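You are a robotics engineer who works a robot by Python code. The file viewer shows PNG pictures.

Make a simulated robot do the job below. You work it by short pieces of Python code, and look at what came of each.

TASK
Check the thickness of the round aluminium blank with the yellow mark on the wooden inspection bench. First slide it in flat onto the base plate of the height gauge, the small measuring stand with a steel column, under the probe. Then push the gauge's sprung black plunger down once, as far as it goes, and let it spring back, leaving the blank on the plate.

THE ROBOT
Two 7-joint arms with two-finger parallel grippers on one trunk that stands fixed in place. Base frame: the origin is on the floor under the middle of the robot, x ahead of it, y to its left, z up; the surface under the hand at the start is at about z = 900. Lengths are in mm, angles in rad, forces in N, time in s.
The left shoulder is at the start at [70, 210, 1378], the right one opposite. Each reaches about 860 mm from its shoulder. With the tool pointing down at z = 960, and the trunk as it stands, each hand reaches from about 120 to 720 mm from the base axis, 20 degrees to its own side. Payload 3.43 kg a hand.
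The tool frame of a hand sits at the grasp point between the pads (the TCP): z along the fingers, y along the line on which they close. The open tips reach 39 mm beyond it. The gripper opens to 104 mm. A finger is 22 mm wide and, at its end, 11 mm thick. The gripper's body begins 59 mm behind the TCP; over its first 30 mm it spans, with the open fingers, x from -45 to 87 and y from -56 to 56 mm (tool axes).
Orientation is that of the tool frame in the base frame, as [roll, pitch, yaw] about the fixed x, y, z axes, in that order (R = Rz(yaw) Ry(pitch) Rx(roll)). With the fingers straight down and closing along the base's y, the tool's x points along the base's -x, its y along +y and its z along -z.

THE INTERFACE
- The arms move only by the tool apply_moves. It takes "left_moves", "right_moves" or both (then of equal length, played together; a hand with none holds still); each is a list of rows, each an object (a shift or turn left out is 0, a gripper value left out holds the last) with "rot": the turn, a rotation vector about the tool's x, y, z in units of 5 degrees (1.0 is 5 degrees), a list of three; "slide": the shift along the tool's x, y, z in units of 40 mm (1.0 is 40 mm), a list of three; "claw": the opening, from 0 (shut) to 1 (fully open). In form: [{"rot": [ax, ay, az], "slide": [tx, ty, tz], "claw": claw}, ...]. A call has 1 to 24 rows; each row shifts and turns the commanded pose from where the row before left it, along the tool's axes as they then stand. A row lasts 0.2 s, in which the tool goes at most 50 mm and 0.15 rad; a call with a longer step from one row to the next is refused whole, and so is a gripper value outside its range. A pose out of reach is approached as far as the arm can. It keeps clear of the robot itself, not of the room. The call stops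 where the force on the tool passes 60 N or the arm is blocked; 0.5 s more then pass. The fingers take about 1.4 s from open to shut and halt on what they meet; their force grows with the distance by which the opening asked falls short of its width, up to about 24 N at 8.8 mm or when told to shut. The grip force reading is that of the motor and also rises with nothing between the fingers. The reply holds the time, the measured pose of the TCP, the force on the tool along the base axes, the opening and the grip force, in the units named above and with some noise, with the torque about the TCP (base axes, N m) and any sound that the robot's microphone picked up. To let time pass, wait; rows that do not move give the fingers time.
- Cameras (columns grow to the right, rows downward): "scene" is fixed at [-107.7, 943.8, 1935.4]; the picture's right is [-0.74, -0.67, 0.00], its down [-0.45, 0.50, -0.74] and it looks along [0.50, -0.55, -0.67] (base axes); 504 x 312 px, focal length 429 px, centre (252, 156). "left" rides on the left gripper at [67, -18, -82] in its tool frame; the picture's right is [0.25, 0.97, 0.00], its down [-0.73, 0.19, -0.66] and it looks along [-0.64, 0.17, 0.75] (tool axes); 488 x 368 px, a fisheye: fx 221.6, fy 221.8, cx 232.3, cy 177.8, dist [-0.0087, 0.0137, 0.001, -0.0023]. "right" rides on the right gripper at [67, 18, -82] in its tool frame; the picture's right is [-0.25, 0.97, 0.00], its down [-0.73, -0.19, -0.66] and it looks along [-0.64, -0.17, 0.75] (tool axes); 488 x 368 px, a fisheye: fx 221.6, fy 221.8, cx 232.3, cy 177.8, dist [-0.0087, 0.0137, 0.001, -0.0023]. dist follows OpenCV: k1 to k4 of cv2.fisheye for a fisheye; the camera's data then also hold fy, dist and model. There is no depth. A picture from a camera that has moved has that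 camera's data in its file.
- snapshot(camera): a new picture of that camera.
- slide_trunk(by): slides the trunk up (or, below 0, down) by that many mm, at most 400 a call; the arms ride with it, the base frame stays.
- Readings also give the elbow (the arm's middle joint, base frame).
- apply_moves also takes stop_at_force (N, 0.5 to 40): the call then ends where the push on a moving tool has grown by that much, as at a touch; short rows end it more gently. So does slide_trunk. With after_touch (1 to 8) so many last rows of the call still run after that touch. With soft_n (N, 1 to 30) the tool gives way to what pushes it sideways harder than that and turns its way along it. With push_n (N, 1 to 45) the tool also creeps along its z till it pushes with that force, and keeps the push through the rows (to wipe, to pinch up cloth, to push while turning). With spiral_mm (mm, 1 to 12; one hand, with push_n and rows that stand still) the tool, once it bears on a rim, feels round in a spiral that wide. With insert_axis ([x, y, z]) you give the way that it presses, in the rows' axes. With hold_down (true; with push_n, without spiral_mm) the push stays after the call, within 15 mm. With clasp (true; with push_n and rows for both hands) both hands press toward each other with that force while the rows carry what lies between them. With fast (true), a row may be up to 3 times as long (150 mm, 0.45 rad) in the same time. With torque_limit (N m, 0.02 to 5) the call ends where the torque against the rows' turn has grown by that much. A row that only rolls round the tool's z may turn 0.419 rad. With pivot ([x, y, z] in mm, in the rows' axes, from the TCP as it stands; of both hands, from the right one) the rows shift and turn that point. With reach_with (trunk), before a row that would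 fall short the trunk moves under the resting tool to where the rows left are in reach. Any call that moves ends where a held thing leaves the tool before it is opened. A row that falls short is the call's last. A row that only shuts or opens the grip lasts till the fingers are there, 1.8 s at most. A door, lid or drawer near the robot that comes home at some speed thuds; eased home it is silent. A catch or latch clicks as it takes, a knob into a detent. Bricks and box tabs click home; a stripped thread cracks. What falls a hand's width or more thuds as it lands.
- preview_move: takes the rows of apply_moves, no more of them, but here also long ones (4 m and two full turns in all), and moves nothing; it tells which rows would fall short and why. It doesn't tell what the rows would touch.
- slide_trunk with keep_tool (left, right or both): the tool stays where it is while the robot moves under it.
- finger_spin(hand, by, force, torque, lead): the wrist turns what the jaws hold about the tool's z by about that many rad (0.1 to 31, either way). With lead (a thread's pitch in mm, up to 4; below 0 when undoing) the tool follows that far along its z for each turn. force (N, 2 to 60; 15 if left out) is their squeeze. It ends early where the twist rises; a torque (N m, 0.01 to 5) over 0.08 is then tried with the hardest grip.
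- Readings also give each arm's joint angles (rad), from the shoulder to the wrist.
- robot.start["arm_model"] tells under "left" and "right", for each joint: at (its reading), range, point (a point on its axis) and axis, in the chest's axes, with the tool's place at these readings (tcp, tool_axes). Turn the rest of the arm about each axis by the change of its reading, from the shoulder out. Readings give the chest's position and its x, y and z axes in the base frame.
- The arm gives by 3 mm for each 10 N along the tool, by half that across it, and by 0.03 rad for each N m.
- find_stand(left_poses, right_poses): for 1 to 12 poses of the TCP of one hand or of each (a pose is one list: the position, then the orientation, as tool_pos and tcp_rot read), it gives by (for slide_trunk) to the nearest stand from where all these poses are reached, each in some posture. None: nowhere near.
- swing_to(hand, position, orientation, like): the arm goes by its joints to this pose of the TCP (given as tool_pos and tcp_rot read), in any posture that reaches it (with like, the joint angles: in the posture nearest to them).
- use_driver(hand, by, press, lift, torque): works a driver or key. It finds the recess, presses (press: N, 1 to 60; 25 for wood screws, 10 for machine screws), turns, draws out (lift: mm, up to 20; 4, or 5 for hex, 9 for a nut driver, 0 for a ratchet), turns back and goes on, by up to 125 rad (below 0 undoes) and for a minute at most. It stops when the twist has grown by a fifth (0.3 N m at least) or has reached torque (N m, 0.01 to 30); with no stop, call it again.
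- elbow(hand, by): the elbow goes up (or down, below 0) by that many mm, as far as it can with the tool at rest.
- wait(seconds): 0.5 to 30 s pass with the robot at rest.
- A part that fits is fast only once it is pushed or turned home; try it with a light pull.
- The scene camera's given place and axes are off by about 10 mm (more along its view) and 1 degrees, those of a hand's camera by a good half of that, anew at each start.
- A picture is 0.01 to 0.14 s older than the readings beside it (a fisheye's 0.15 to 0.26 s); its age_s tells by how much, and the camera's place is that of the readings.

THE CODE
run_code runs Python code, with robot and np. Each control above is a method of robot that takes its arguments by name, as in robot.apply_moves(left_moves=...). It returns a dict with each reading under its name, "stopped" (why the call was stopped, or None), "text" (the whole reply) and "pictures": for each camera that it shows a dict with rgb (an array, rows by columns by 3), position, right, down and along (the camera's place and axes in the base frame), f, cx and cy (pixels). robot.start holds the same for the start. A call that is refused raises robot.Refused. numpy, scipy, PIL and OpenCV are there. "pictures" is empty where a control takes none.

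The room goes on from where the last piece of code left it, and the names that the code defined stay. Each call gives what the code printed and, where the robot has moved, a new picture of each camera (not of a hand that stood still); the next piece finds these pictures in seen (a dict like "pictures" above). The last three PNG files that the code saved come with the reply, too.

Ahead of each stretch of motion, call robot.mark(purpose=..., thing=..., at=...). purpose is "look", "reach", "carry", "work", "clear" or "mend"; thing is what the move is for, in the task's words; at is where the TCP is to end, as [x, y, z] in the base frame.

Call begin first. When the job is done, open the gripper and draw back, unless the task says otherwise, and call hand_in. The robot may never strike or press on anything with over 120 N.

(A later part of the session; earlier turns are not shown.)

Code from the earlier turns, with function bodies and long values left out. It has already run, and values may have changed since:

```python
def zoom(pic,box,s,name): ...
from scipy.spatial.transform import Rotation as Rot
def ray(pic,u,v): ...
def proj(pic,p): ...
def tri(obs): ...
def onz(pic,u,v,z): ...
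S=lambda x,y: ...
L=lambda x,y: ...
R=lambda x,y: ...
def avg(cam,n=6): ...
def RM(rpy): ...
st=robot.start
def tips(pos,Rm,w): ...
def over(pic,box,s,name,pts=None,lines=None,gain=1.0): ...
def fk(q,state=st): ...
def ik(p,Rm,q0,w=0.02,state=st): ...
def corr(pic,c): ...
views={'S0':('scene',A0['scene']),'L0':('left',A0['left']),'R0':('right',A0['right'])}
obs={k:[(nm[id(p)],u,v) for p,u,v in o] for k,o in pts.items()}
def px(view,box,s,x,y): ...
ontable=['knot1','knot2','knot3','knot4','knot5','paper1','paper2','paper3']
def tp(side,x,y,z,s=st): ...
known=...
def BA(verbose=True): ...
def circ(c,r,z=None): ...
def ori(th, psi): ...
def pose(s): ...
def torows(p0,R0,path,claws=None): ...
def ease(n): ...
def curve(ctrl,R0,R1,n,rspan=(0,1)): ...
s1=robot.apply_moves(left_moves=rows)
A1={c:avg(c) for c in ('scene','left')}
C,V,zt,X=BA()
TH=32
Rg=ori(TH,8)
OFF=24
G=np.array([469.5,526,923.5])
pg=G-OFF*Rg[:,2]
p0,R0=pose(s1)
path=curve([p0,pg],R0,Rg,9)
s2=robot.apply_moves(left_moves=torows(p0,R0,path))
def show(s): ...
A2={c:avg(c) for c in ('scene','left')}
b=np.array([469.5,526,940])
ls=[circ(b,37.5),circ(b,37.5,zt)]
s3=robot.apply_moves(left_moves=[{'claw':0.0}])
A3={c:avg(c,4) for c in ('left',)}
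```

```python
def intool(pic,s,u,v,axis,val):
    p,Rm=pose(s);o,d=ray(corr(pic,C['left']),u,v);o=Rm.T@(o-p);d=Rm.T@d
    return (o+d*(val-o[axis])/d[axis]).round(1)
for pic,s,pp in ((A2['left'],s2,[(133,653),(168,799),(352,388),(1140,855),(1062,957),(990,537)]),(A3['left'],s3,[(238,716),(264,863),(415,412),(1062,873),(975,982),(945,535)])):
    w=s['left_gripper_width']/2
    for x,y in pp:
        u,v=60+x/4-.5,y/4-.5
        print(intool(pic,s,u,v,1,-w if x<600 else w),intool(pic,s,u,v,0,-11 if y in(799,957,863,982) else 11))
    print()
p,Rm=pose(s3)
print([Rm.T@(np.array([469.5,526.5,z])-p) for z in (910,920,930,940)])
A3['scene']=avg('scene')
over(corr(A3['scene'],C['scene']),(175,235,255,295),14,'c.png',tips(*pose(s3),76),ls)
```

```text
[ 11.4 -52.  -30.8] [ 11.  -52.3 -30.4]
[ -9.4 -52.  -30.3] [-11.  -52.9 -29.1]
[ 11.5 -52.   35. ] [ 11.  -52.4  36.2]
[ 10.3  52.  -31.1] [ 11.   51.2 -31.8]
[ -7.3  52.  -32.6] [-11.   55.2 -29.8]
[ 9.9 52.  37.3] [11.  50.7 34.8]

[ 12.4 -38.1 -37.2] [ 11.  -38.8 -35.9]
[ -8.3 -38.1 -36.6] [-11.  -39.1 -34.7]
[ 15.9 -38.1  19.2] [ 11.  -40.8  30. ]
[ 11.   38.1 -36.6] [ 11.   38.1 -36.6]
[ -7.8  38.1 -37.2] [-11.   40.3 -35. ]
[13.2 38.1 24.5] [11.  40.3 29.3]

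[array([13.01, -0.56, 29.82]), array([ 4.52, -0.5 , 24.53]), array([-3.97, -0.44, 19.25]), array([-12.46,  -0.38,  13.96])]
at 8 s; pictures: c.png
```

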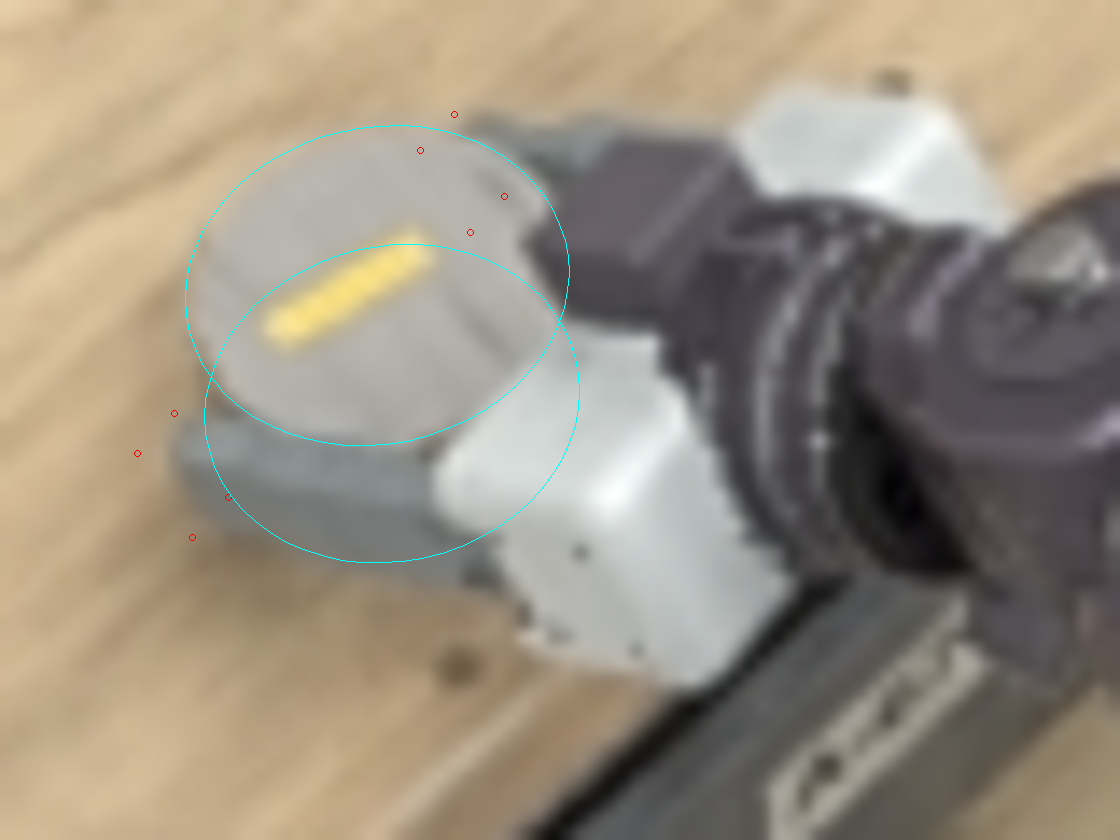

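```python
p0,R0=pose(s3)
bt=R0.T@(np.array([469.5,526.7,900])-p0); up_t=R0.T@np.array([0,0,1.])
hd=np.arctan2(R0[1,2],R0[0,2]);Rp=Rot.from_rotvec([0,0,-hd]).as_matrix()@R0
pe=np.array([528,278,953.])-Rp@bt
path=curve([p0,p0+[0,0,95],[465,340,1012],pe],R0,Rp,16,(0.1,1))
for p,Rm in path: print((p+Rm@bt).round(0),end=' ')
rows=torows(p0,R0,path);t=robot.preview_move(left_moves=rows)['text'];print(t);assert 'every row' in t
robot.mark(purpose='carry',thing='round aluminium blank with the yellow mark',at=pe.tolist())
s4=robot.apply_moves(left_moves=rows);print(pe);show(s4)
def blank_lines(s):
    p,Rm=pose(s);c=p+Rm@bt;print('blank bottom',c,'up',(Rm@up_t).round(3).tolist());return [circ(c,38),circ(c,38,c[2]+40)]
A4={c:avg(c) for c in ('scene','left','right')}
ls=blank_lines(s4)
over(corr(A4['left'],C['left']),(60,0,400,260),4,'a.png',np.array(list(X.values())),ls)
over(corr(A4['scene'],C['scene']),(180,115,320,235),8,'c.png',np.array(list(X.values())),ls)
```

```text
[470. 527. 903.] [470. 526. 912.] [470. 521. 926.] [471. 510. 941.] [473. 492. 954.] [476. 469. 963.] [479. 443. 969.] [484. 416. 971.] [489. 389. 971.] [495. 363. 970.] [501. 339. 967.] [508. 318. 963.] [515. 301. 960.] [522. 288. 956.] [526. 281. 954.] [528. 278. 953.] every row is in reach
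[509.53 278.27 989.8 ]
time_s: 11.9
left_tool_pos: [507.4, 278.5, 988.9]
left_tcp_rot: [3.134, 1.015, 3.129]
left_wrist_force: [0.8, -0.6, -5.5]
left_wrist_torque: [-0.02, 0.07, -0.02]
left_gripper_width: 76.2
left_grip_force: 23.4
left_joint angles: [0.667, 1.037, -1.62, 2.039, 0.665, -0.897, 1.038]
left_elbow: [197.0, 500.6, 1214.9]
left joints allow a turn about the tool's z of: [4.363, -2.094]
chest position: [5.1, 2.7, 1378.1] | stopped: None
blank bottom [525.9  278.11 952.12] up [-0.001, 0.002, 1.0]
at 12 s; pictures: scene, left, a.png, c.png
```

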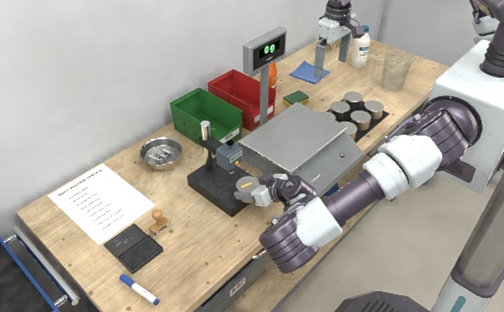

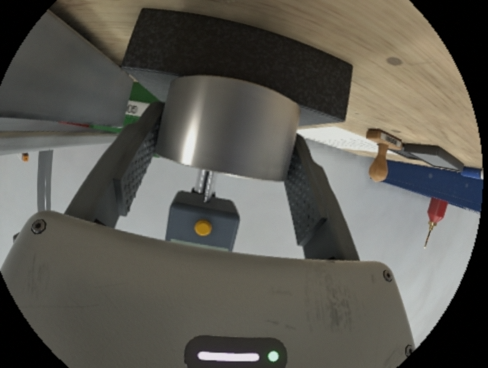

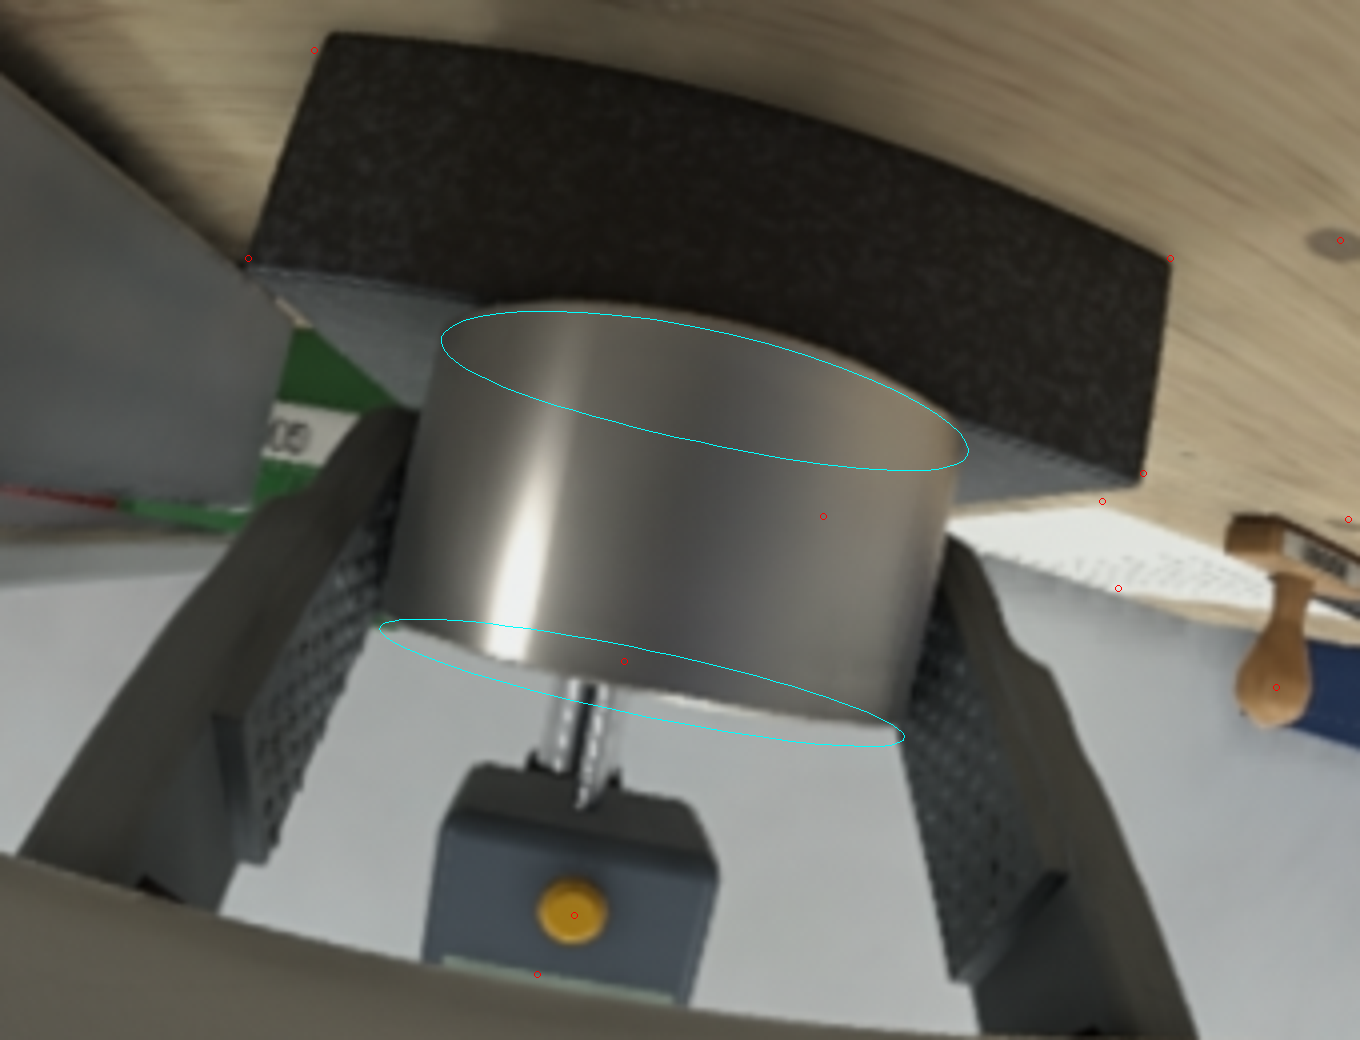

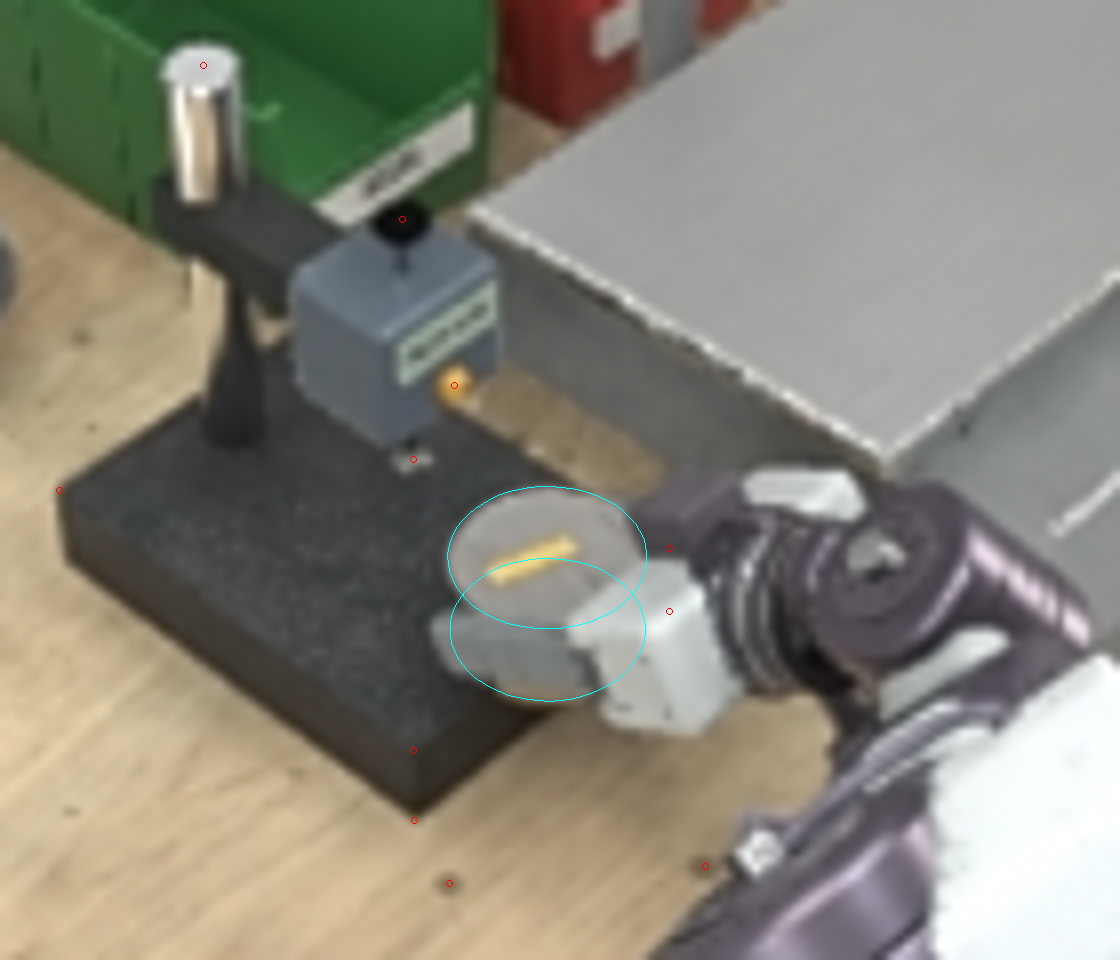

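```python
for s,A in ((s1,A1),(s2,A2),(s3,A3),(s4,A4)):
    p,Rm=pose(s);print(Rm.T@(A['left']['position']-p),(Rm.T@A['left']['along']).round(4).tolist())
views['L4']=('left',A4['left'])
for k,(x,y) in {'orange':(573,911),'plate FL top':(1142,484),'plate FL bot':(1172,259),'plate FR top':(243,270),'plate FR bot':(330,32),'stamp':(1273,690),'paper1':(1110,507),'knot1':(1337,244),'knot3':(1340,523)}.items():
    obs[k].append(px('L4',(60,0),4,x,y))
obs['probe']=[o for o in obs['probe'] if o[0]!='R0']
def tp(side,x,y,z,s=st): return np.array(s[side+'_tool_pos'])+RM(s[side+'_tcp_rot'])@np.array([x,y,z])
known=[(p+[0,0,1.0],o) for p,o in known]
C,V,zt,X=BA()
```

```text
[ 66.31 -16.34 -80.19] [-0.6359, 0.1671, 0.7535]
[ 66.01 -16.02 -81.93] [-0.6354, 0.1651, 0.7543]
[ 65.3  -16.28 -81.83] [-0.6349, 0.164, 0.7549]
[ 67.18 -16.7  -80.23] [-0.6367, 0.1671, 0.7528]
{'scene': array([-5.86,  4.2 ,  4.53,  0.16, -0.19, -0.47]), 'left': array([ 3.99,  5.81, -3.39,  0.11, -0.6 , -0.2 ]), 'right': array([ 3.85, -1.77, -3.91, -0.02,  0.39,  0.39])} table 900.6554411953596 cost 38.48754878951977
blank top [467.8 526.2 938.9] [('S0', 0.2), ('L0', 0.1), ('R0', 0.1)]
mark [472.6 531.3 940.7] [('S0', 0.5), ('L0', 0.4), ('R0', 0.2), ('L1', 0.2)]
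plunger [ 598.   278.3 1119.1] [('S0', 0.1), ('L0', 0.3), ('R0', 0.1), ('L1', 0.1)]
orange [ 573.8  278.4 1050.9] [('S0', 0.2), ('L0', 0.1), ('R0', 0.2), ('L1', 0.6), ('L4', 0.3)]
plate FL top [525.7 352.7 943.8] [('S0', 0.5), ('L0', 0.7), ('R0', 0.3), ('L1', 0.9), ('L4', 0.3)]
plate FR top [525.6 205.4 944.4] [('S0', 0.6), ('L0', 0.9), ('R0', 0.2), ('L4', 0.1)]
plate FL bot [526.5 352.9 901.1] [('S0', 0.8), ('L0', 0.3), ('R0', 0.4), ('L1', 0.3), ('L4', 0.4)]
plate FR bot [527.  205.3 900.4] [('S0', 1.1), ('L0', 0.7), ('R0', 0.3), ('L4', 0.1)]
plate BL top [731.  351.7 943.2] [('S0', 0.2), ('L0', 0.2)]
column top [ 704.9  278.  1133.9] [('S0', 0.3), ('L0', 0.2)]
probe [595.3 280.6 999.6] [('S0', 0.1), ('L0', 0.5), ('L1', 0.2)]
knot1 [496.1 365.1 900.6] [('S0', 0.1), ('L0', 0.3), ('R0', 0.2), ('L1', 0.1), ('L4', 0.0)]
knot2 [449.6 401.7 900.6] [('S0', 0.1), ('L0', 0.1), ('R0', 0.2), ('L1', 0.0)]
knot3 [624.9 513.4 900.3] [('S0', 0.5), ('L0', 0.2), ('R0', 0.6), ('L1', 0.4), ('L4', 1.2)]
knot4 [414.9 558.3 900.6] [('S0', 0.1), ('L0', 0.0), ('R0', 0.2), ('L1', 0.0)]
stamp [659.2 527.9 963.2] [('S0', 0.2), ('L0', 0.4), ('R0', 0.1), ('L1', 0.2), ('L4', 0.3)]
knot5 [429.7 292.6 900.6] [('S0', 0.2), ('L0', 0.1), ('R0', 0.2)]
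paper1 [743.1 481.1 901.4] [('S0', 0.1), ('L0', 0.4), ('R0', 0.2), ('L1', 0.6), ('L4', 1.6)]
paper2 [738.5 688.6 900.6] [('S0', 0.2), ('L0', 0.2), ('R0', 0.2)]
paper3 [1035.3  693.6  900.8] [('S0', 0.4), ('L0', 0.4), ('R0', 0.4)]
scale1 [ 456.2 -156.8 1002.3] [('S0', 0.4), ('L0', 0.2), ('R0', 0.0)]
knot6 [448.7 477.  900.6] [('L1', 0.1), ('L0', 0.2), ('S0', 0.1)]
[array([0.9, 0.9]), array([ 1.3, -0.1]), array([-0.9, -0.1]), array([-0.6, -0.7]), array([-0.3,  0.4]), array([0. , 0.2]), array([-0.3, -0.2]), array([ 0.1, -1. ]), array([0. , 0.1]), array([0. , 0.2]), array([0. , 0.1]), array([-0.2,  0.2]), array([-0. , -0.5]), array([-0.1, -0.2])]
at 12 s; pictures: none, as the robot has not moved
```

```python
p0,R0=pose(s4)
d=[(5,.1,-.7),(10,.2,-1.5),(15,.3,-2.5),(18,.3,-3.5),(20,.3,-4.5)]+[(20,.3,-4.5-.8*i) for i in range(1,9)]
path=[(p0+np.array(x),R0) for x in d]
robot.mark(purpose='carry',thing='round aluminium blank with the yellow mark',at=(p0+[20,0,-8]).tolist())
s5=robot.apply_moves(left_moves=torows(p0,R0,path),stop_at_force=2.5);show(s5)
A5={c:avg(c,4) for c in ('left',)}
ls=blank_lines(s5)
over(corr(A5['left'],C['left']),(60,0,400,260),4,'a.png',np.array(list(X.values())),ls)
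```

```text
time_s: 14.5
left_tool_pos: [527.6, 278.7, 983.2]
left_tcp_rot: [3.132, 1.015, 3.129]
left_wrist_force: [0.0, -0.1, -3.2]
left_wrist_torque: [0.03, 0.1, -0.04]
left_gripper_width: 76.2
left_grip_force: 23.7
left_joint angles: [0.695, 1.012, -1.593, 1.97, 0.559, -0.883, 1.124]
left_elbow: [207.9, 495.5, 1213.2]
left joints allow a turn about the tool's z of: [4.363, -2.967]
chest position: [5.1, 2.5, 1378.1]
stopped in row 11 (left hand): the force on the tool changed by as much as was asked; the commanded pose now lies on the row's line, as far along as the tool got | stopped: stopped in row 11 (left hand): the force on the tool changed by as much as was asked; the commanded pose now lies on the row's line, as far along as the tool got
blank bottom [546.1  278.38 946.42] up [-0.001, 0.001, 1.0]
at 15 s; pictures: scene, left, a.png
```

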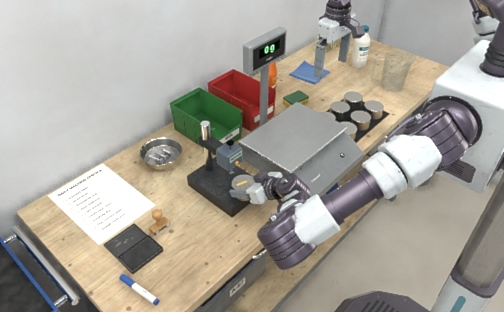

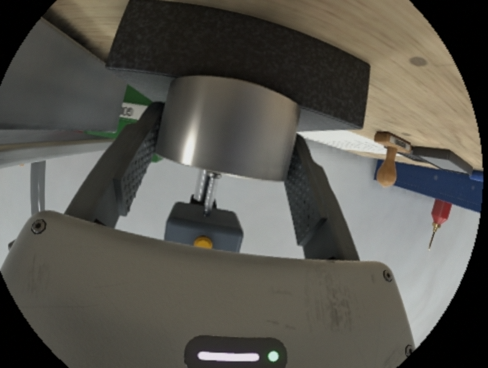

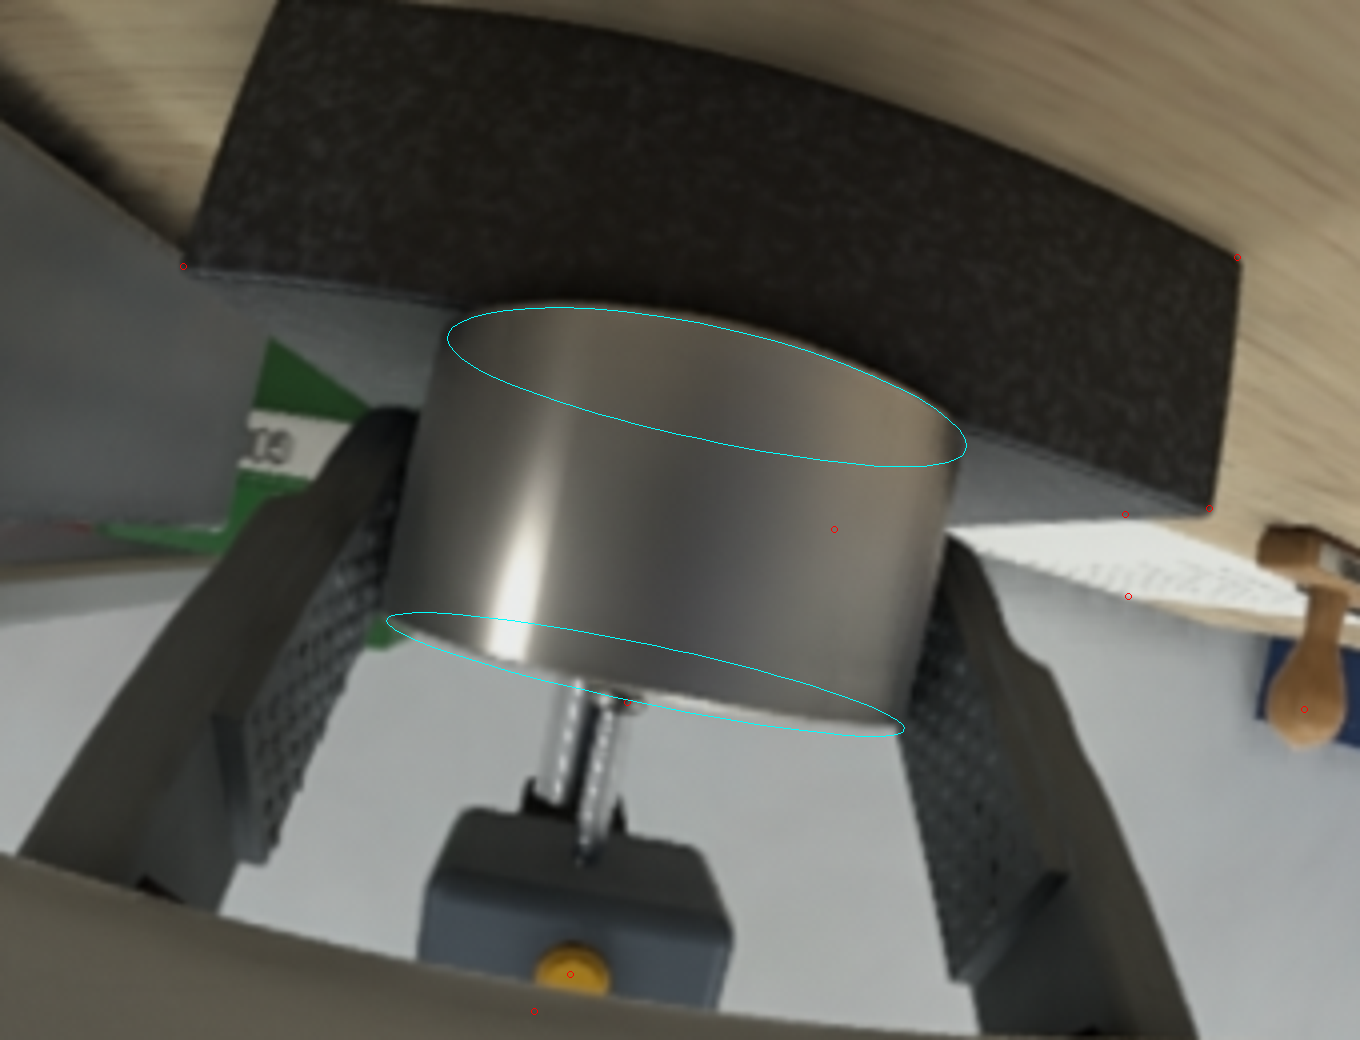

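```python
p0,R0=pose(s5);pe=p0+[51.5,0.2,0]
path=curve([p0,pe],R0,R0,10)
robot.mark(purpose='carry',thing='round aluminium blank with the yellow mark',at=pe.tolist())
s6=robot.apply_moves(left_moves=torows(p0,R0,path),stop_at_force=9);show(s6)
A6={c:avg(c,4) for c in ('left','scene','right')}
ls=blank_lines(s6)+[np.array([[598,278.5,945],[598,278.5,1122]])]
over(corr(A6['left'],C['left']),(60,0,400,260),4,'a.png',None,ls)
over(corr(A6['scene'],C['scene']),(180,115,320,235),8,'c.png',None,ls)
```

```text
time_s: 17.3
left_tool_pos: [578.6, 277.6, 982.0]
left_tcp_rot: [3.132, 1.015, 3.129]
left_wrist_force: [0.5, 0.4, -3.4]
left_wrist_torque: [-0.07, 0.02, 0.01]
left_gripper_width: 76.2
left_grip_force: 23.7
left_joint angles: [0.766, 0.956, -1.517, 1.831, 0.319, -0.841, 1.29]
left_elbow: [232.4, 484.7, 1215.7]
left joints allow a turn about the tool's z of: [4.712, -2.967]
chest position: [5.0, 2.4, 1378.1] | stopped: None
blank bottom [597.1  277.28 945.22] up [-0.001, 0.001, 1.0]
at 17 s; pictures: scene, left, a.png, c.png
```

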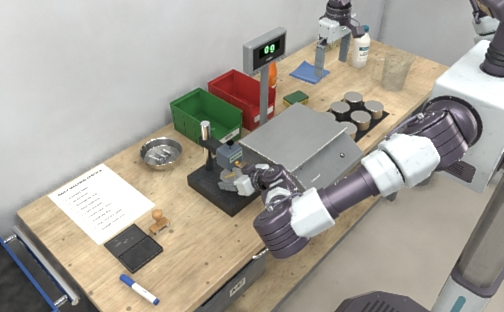

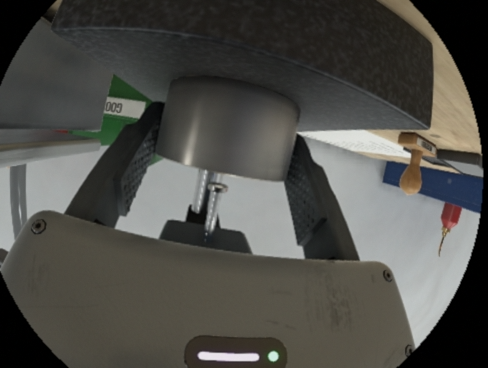

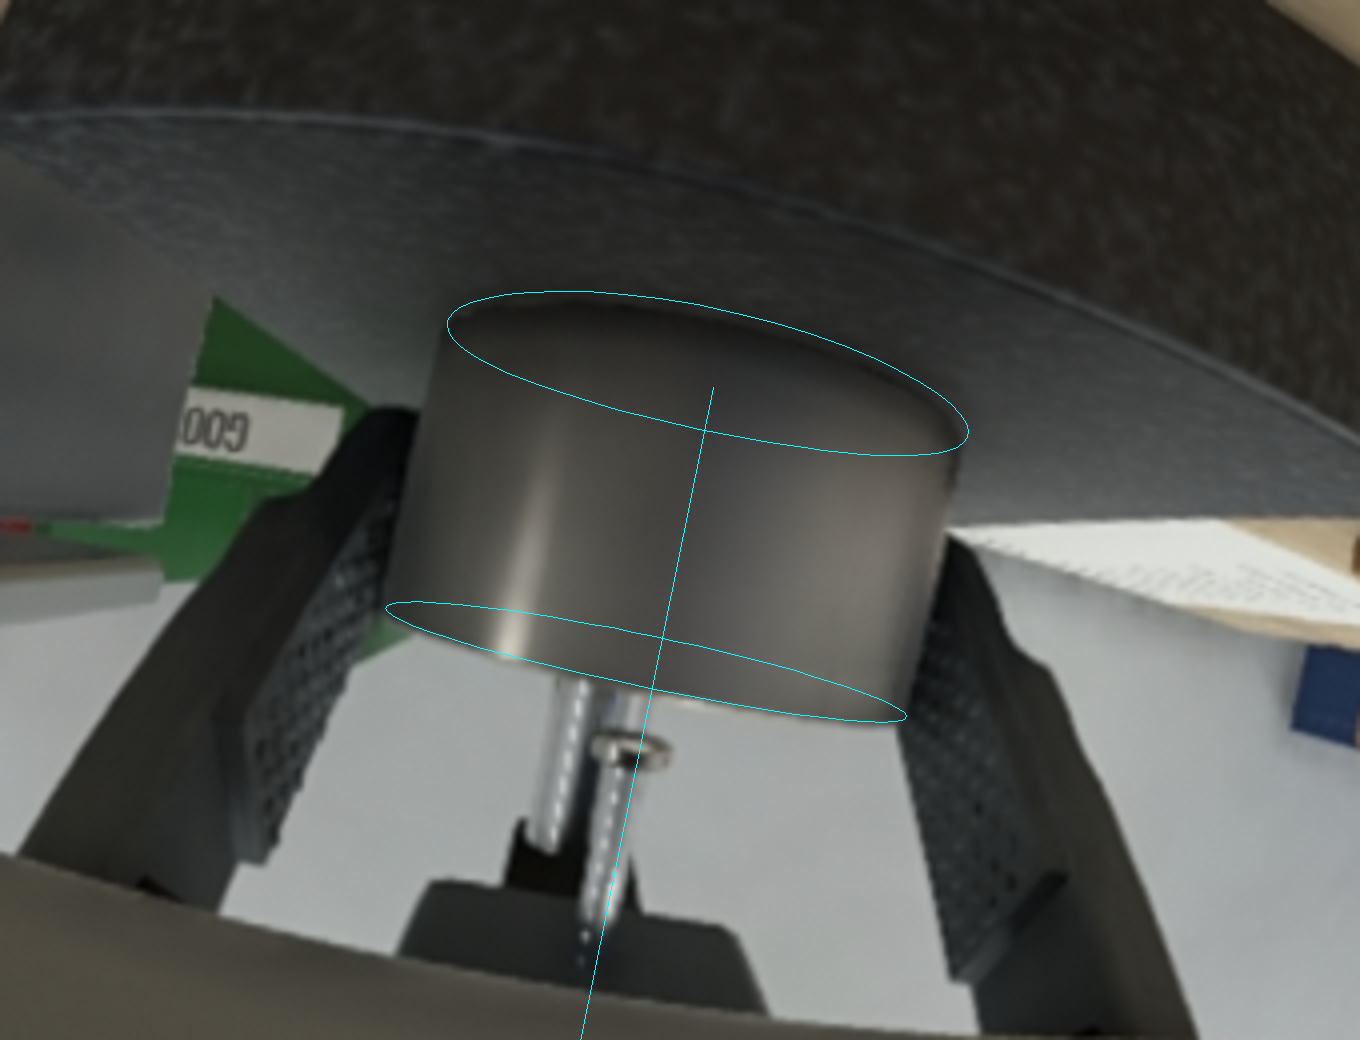

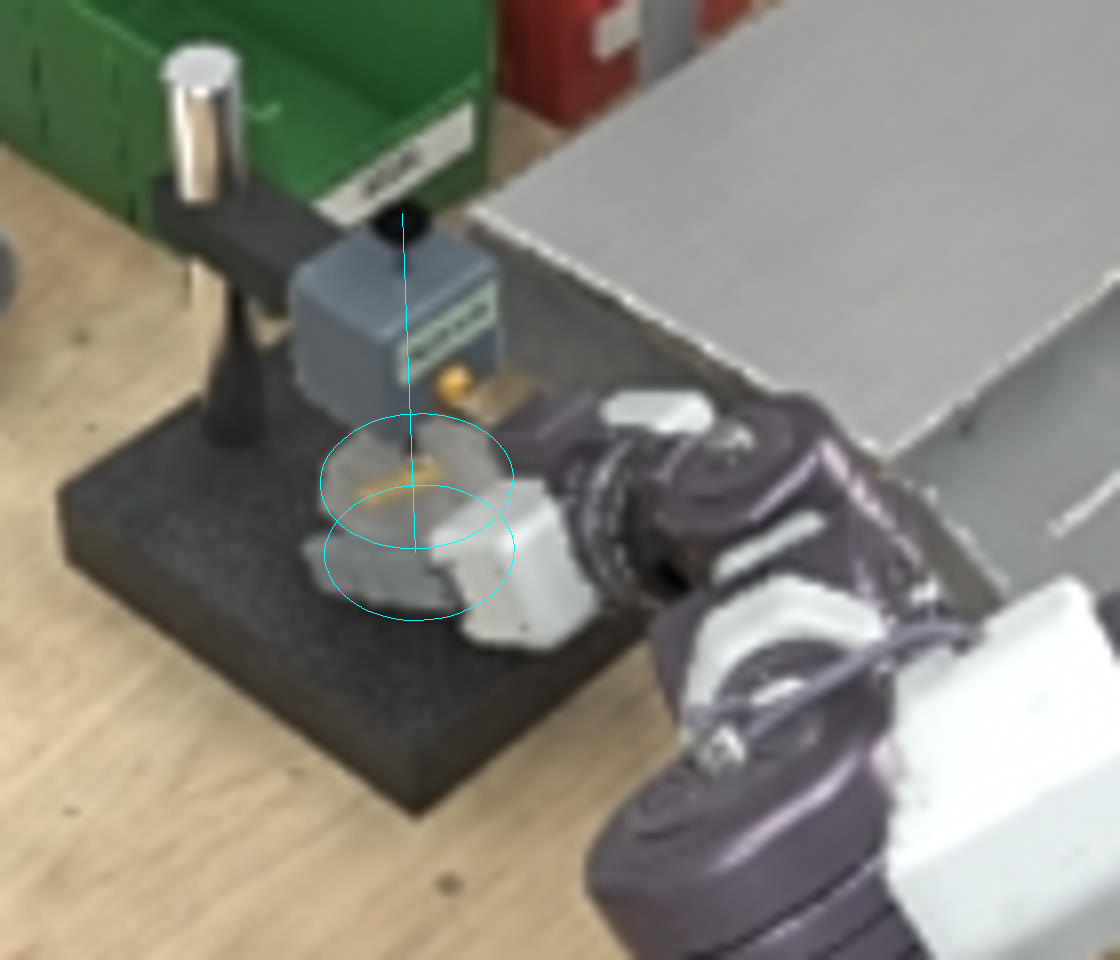

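```python
p0,R0=pose(s6)
def boxd(p,a,b): return np.linalg.norm(np.maximum(0,np.maximum(np.array(a)-p,p-np.array(b))),axis=-1).min()
hp=np.array([[x,0,z] for x in(-11,11) for z in np.linspace(-59,39,15)]+[[x,0,z] for x in np.linspace(-45,87,12) for z in(-59,-90)])
for th in (60,75,90):
    Rq=ori(th,0)
    pb=p0+[-72,0,32]
    pe=np.array([598,278.3,1122+28])-Rq@np.array([11 if th<85 else 0,0,33])
    path1=curve([p0,pb],R0,R0,6)
    path2=curve([pb,[470,278,1080],[490,278,1215],pe],R0,Rq,16,(0.0,1))
    print(th,pe,robot.preview_move(left_moves=torows(p0,R0,path1+path2))['text'])
    print([round(boxd(p+hp@Rm.T,[570,240,1035],[630,315,1123])) for p,Rm in path1+path2])
    q=np.array(s6['left_joint angles'])
    for i,(p,Rm) in enumerate(path1+path2):
        q,e=ik(p,Rm,q)
        if i%3==0: print(q,round(e,3),fk(q)[2][3])
```

```text
60 [ 591.03  278.3  1184.08] every row is in reach
[23, 32, 35, 38, 40, 40, 40, 38, 36, 39, 42, 44, 43, 39, 32, 31, 30, 27, 27, 25, 23, 22]
[ 0.77  0.97 -1.52  1.84  0.31 -0.84  1.3 ] 0.0 [ 228.86  483.54 1215.24]
[ 0.71  1.05 -1.55  2.03  0.48 -0.92  1.16] 0.0 [ 203.13  501.98 1224.7 ]
[ 0.69  1.09 -1.56  2.12  0.55 -0.95  1.09] 0.0 [ 192.72  508.63 1228.98]
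[ 0.83  1.17 -1.53  2.24  0.15 -1.06  1.42] 0.001 [ 192.99  524.27 1266.23]
[ 1.37  1.11 -1.6   2.35 -1.05 -0.95  2.54] 0.001 [ 250.64  513.84 1339.73]
[ 1.63  1.02 -1.56  2.26 -1.35 -0.57  2.74] 0.0 [ 282.09  495.12 1391.32]
[ 1.69  0.92 -1.55  1.97 -1.36 -0.38  2.58] 0.0 [ 308.69  472.15 1406.84]
[ 1.68  0.86 -1.55  1.83 -1.35 -0.33  2.5 ] 0.0 [ 322.12  459.32 1407.1 ]
75 [ 600.08  278.3  1184.72] every row is in reach
[23, 32, 35, 38, 40, 40, 40, 38, 37, 39, 43, 45, 44, 39, 31, 28, 30, 26, 25, 24, 22, 21]
[ 0.77  0.97 -1.52  1.84  0.31 -0.84  1.3 ] 0.0 [ 228.86  483.54 1215.24]
[ 0.71  1.05 -1.55  2.03  0.48 -0.92  1.16] 0.0 [ 203.13  501.98 1224.7 ]
[ 0.69  1.09 -1.56  2.12  0.54 -0.95  1.1 ] 0.0 [ 192.89  508.9  1229.66]
[ 0.9   1.18 -1.52  2.24 -0.11 -1.06  1.64] 0.001 [ 200.37  524.88 1276.82]
[ 1.43  1.06 -1.57  2.32 -1.23 -0.79  2.68] 0.0 [ 267.32  504.55 1350.59]
[ 1.76  0.95 -1.66  2.12 -1.37 -0.33  2.71] 0.0 [ 297.01  480.77 1418.45]
[ 1.84  0.79 -1.74  1.72 -1.37 -0.07  2.5 ] 0.0 [ 332.53  440.45 1445.62]
[ 1.84  0.71 -1.78  1.53 -1.37  0.02  2.39] 0.0 [ 350.92  416.6  1449.29]
90 [ 598.   278.3 1183. ] every row is in reach
[23, 32, 35, 38, 40, 40, 40, 38, 38, 40, 44, 47, 47, 43, 36, 29, 26, 28, 25, 23, 22, 21]
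[ 0.77  0.97 -1.52  1.84  0.31 -0.84  1.3 ] 0.0 [ 228.86  483.54 1215.24]
[ 0.71  1.05 -1.55  2.03  0.48 -0.92  1.16] 0.0 [ 203.13  501.98 1224.7 ]
[ 0.69  1.09 -1.55  2.12  0.53 -0.96  1.11] 0.0 [ 193.08  509.13 1230.29]
[ 0.97  1.16 -1.51  2.24 -0.35 -1.05  1.85] 0.001 [ 210.27  522.97 1284.38]
[ 1.47  1.03 -1.55  2.27 -1.32 -0.65  2.72] 0.0 [ 278.02  497.64 1356.57]
[ 1.86  0.88 -1.78  1.98 -1.37 -0.11  2.66] 0.0 [ 310.79  463.72 1442.59]
[ 1.95  0.64 -1.97  1.48 -1.37  0.25  2.39] 0.0 [ 355.38  397.96 1477.72]
[ 1.94  0.49 -2.09  1.21 -1.37  0.42  2.24] 0.0 [ 379.07  354.21 1480.58]
at 17 s; pictures: scene
```

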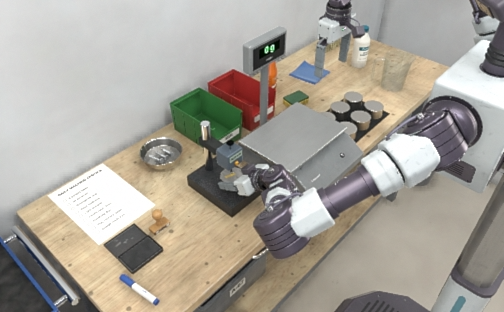

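```python
p0,R0=pose(s6);pb=p0+[-75,0,34]
robot.mark(purpose='clear',thing='round aluminium blank with the yellow mark',at=pb.tolist())
rows=[{'claw':0.94}]+torows(p0,R0,curve([p0,pb],R0,R0,7))
s7=robot.apply_moves(left_moves=rows);show(s7)
A7={c:avg(c,4) for c in ('left','scene')}
b=np.array([598,278.3,945]);ls=[circ(b,38),circ(b,38,985)]
over(corr(A7['left'],C['left']),(60,0,400,260),4,'a.png',None,ls)
over(corr(A7['scene'],C['scene']),(180,115,320,235),8,'c.png',None,ls)
```

```text
time_s: 20.0
left_tool_pos: [504.7, 278.7, 1016.0]
left_tcp_rot: [3.136, 1.015, 3.128]
left_wrist_force: [0.0, 0.2, -0.3]
left_wrist_torque: [0.03, 0.03, -0.01]
left_gripper_width: 97.7
left_grip_force: 0.0
left_joint angles: [0.681, 1.08, -1.58, 2.129, 0.623, -0.955, 1.037]
left_elbow: [191.2, 508.3, 1228.1]
left joints allow a turn about the tool's z of: [4.189, -1.92]
chest position: [5.2, 2.4, 1378.9] | stopped: None
at 20 s; pictures: scene, left, a.png, c.png
```

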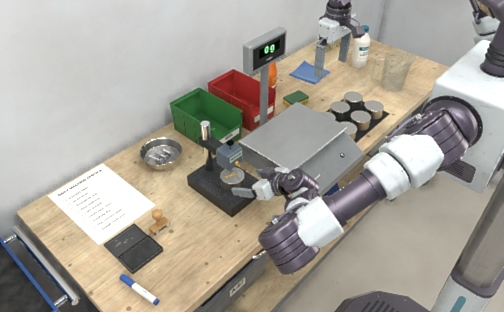

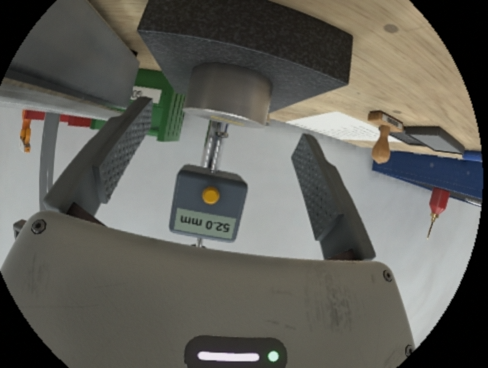

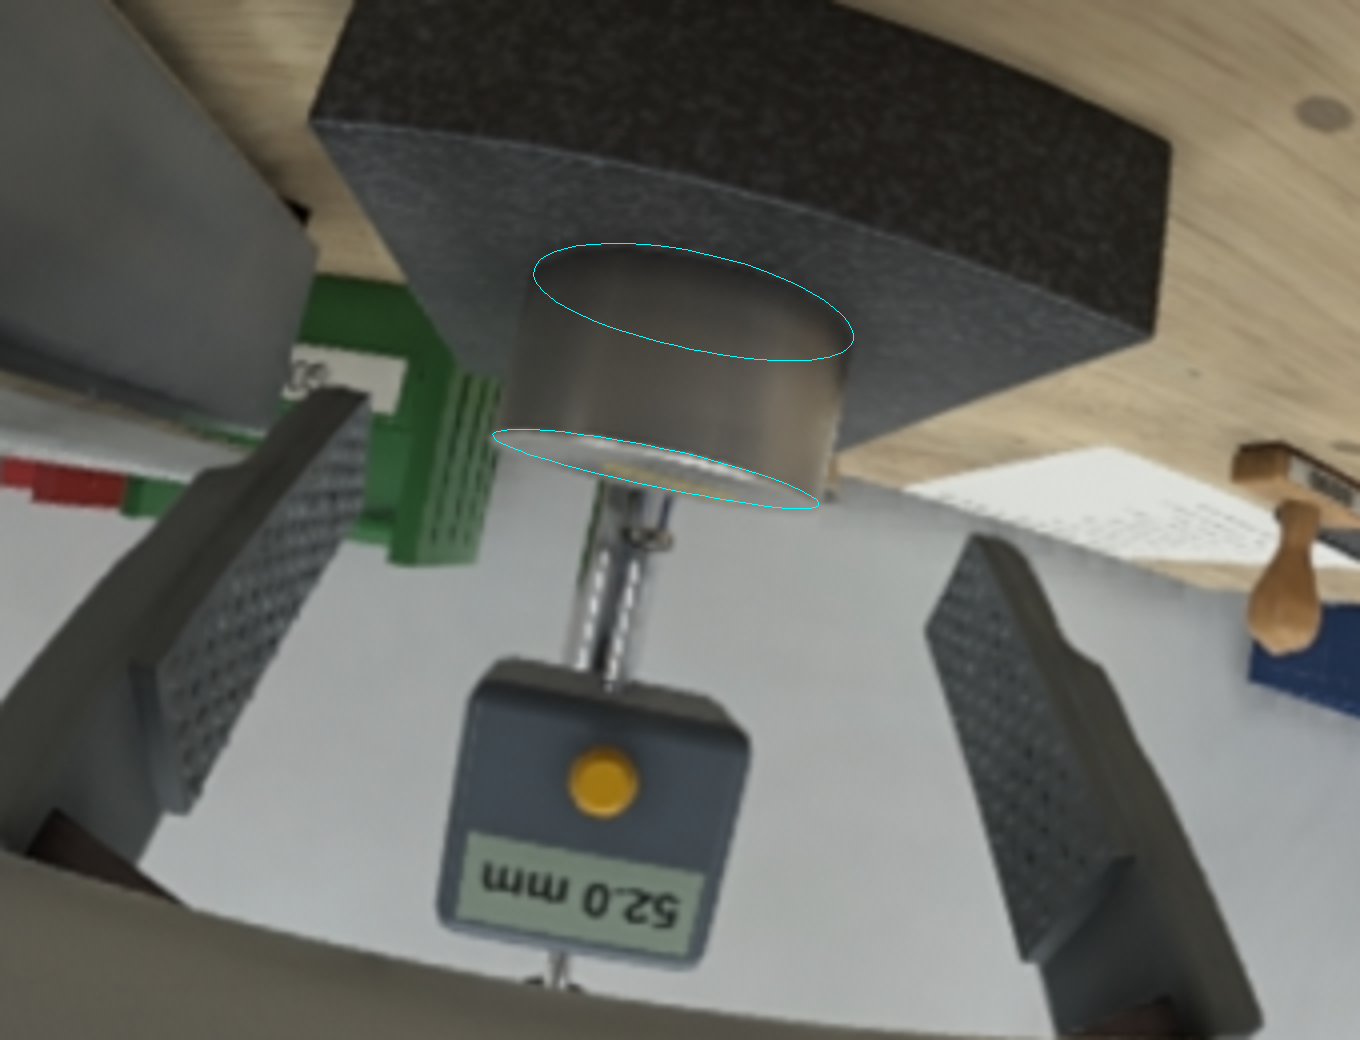

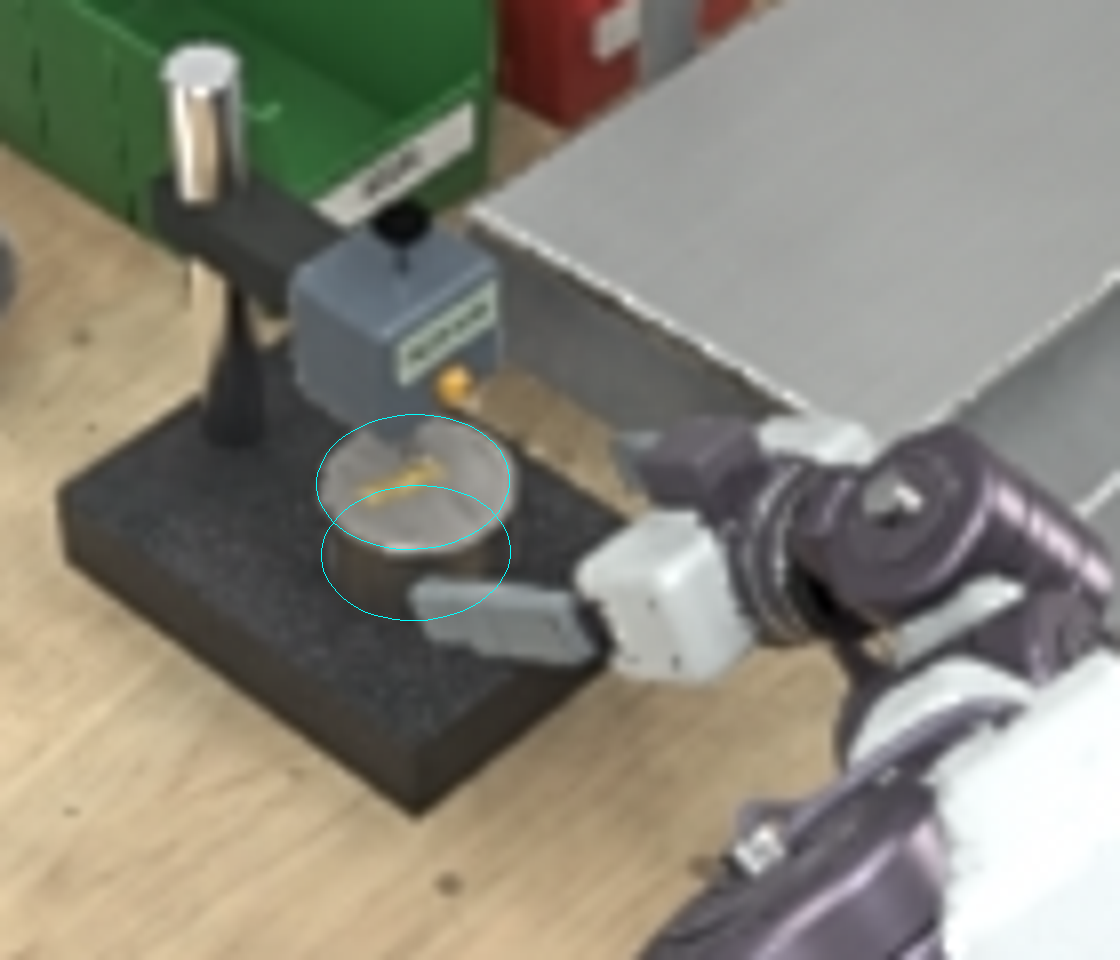

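```python
p0,R0=pose(s7);Rq=ori(90,0);pe=np.array([598,278.3,1182.])
path=curve([p0,[490,278,1080],[490,278,1225],pe],R0,Rq,18)
print([round(boxd(p+hp@Rm.T,[570,240,1035],[630,315,1123])) for p,Rm in path])
rows=torows(p0,R0,path,[None]*3+[0.0]*15)
t=robot.preview_move(left_moves=rows)['text'];print(t);assert 'every row' in t
robot.mark(purpose='reach',thing="gauge's sprung black plunger",at=pe.tolist())
s8=robot.apply_moves(left_moves=rows);show(s8)
A8={c:avg(c,5) for c in ('left','scene','right')}
ls=[circ([598,278.3,1122],11),circ([598,278.3,1116],11)]
over(corr(A8['left'],C['left']),(130,30,330,230),6,'a.png',tips(*pose(s8),0),ls,1.3)
over(corr(A8['scene'],C['scene']),(190,90,270,190),11,'b.png',tips(*pose(s8),0),ls)
over(corr(A8['right'],C['right']),(335,90,435,190),10,'c.png',tips(*pose(s8),0),ls)
```

```text
[39, 37, 34, 33, 35, 37, 39, 39, 37, 32, 29, 29, 30, 28, 25, 23, 21, 20]
every row is in reach
time_s: 24.1
left_tool_pos: [596.7, 277.8, 1182.8]
left_tcp_rot: [-3.141, 0.002, -3.139]
left_wrist_force: [-0.4, -0.4, -0.1]
left_wrist_torque: [0.01, -0.01, -0.01]
left_gripper_width: 0.0
left_grip_force: 23.6
left_joint angles: [1.993, 0.496, -2.183, 1.292, -1.281, 0.457, 2.323]
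left_elbow: [374.3, 355.7, 1493.1]
left joints allow a turn about the tool's z of: [5.411, -0.698]
chest position: [6.2, 2.0, 1378.6] | stopped: None
at 24 s; pictures: scene, left, a.png, b.png, c.png
```

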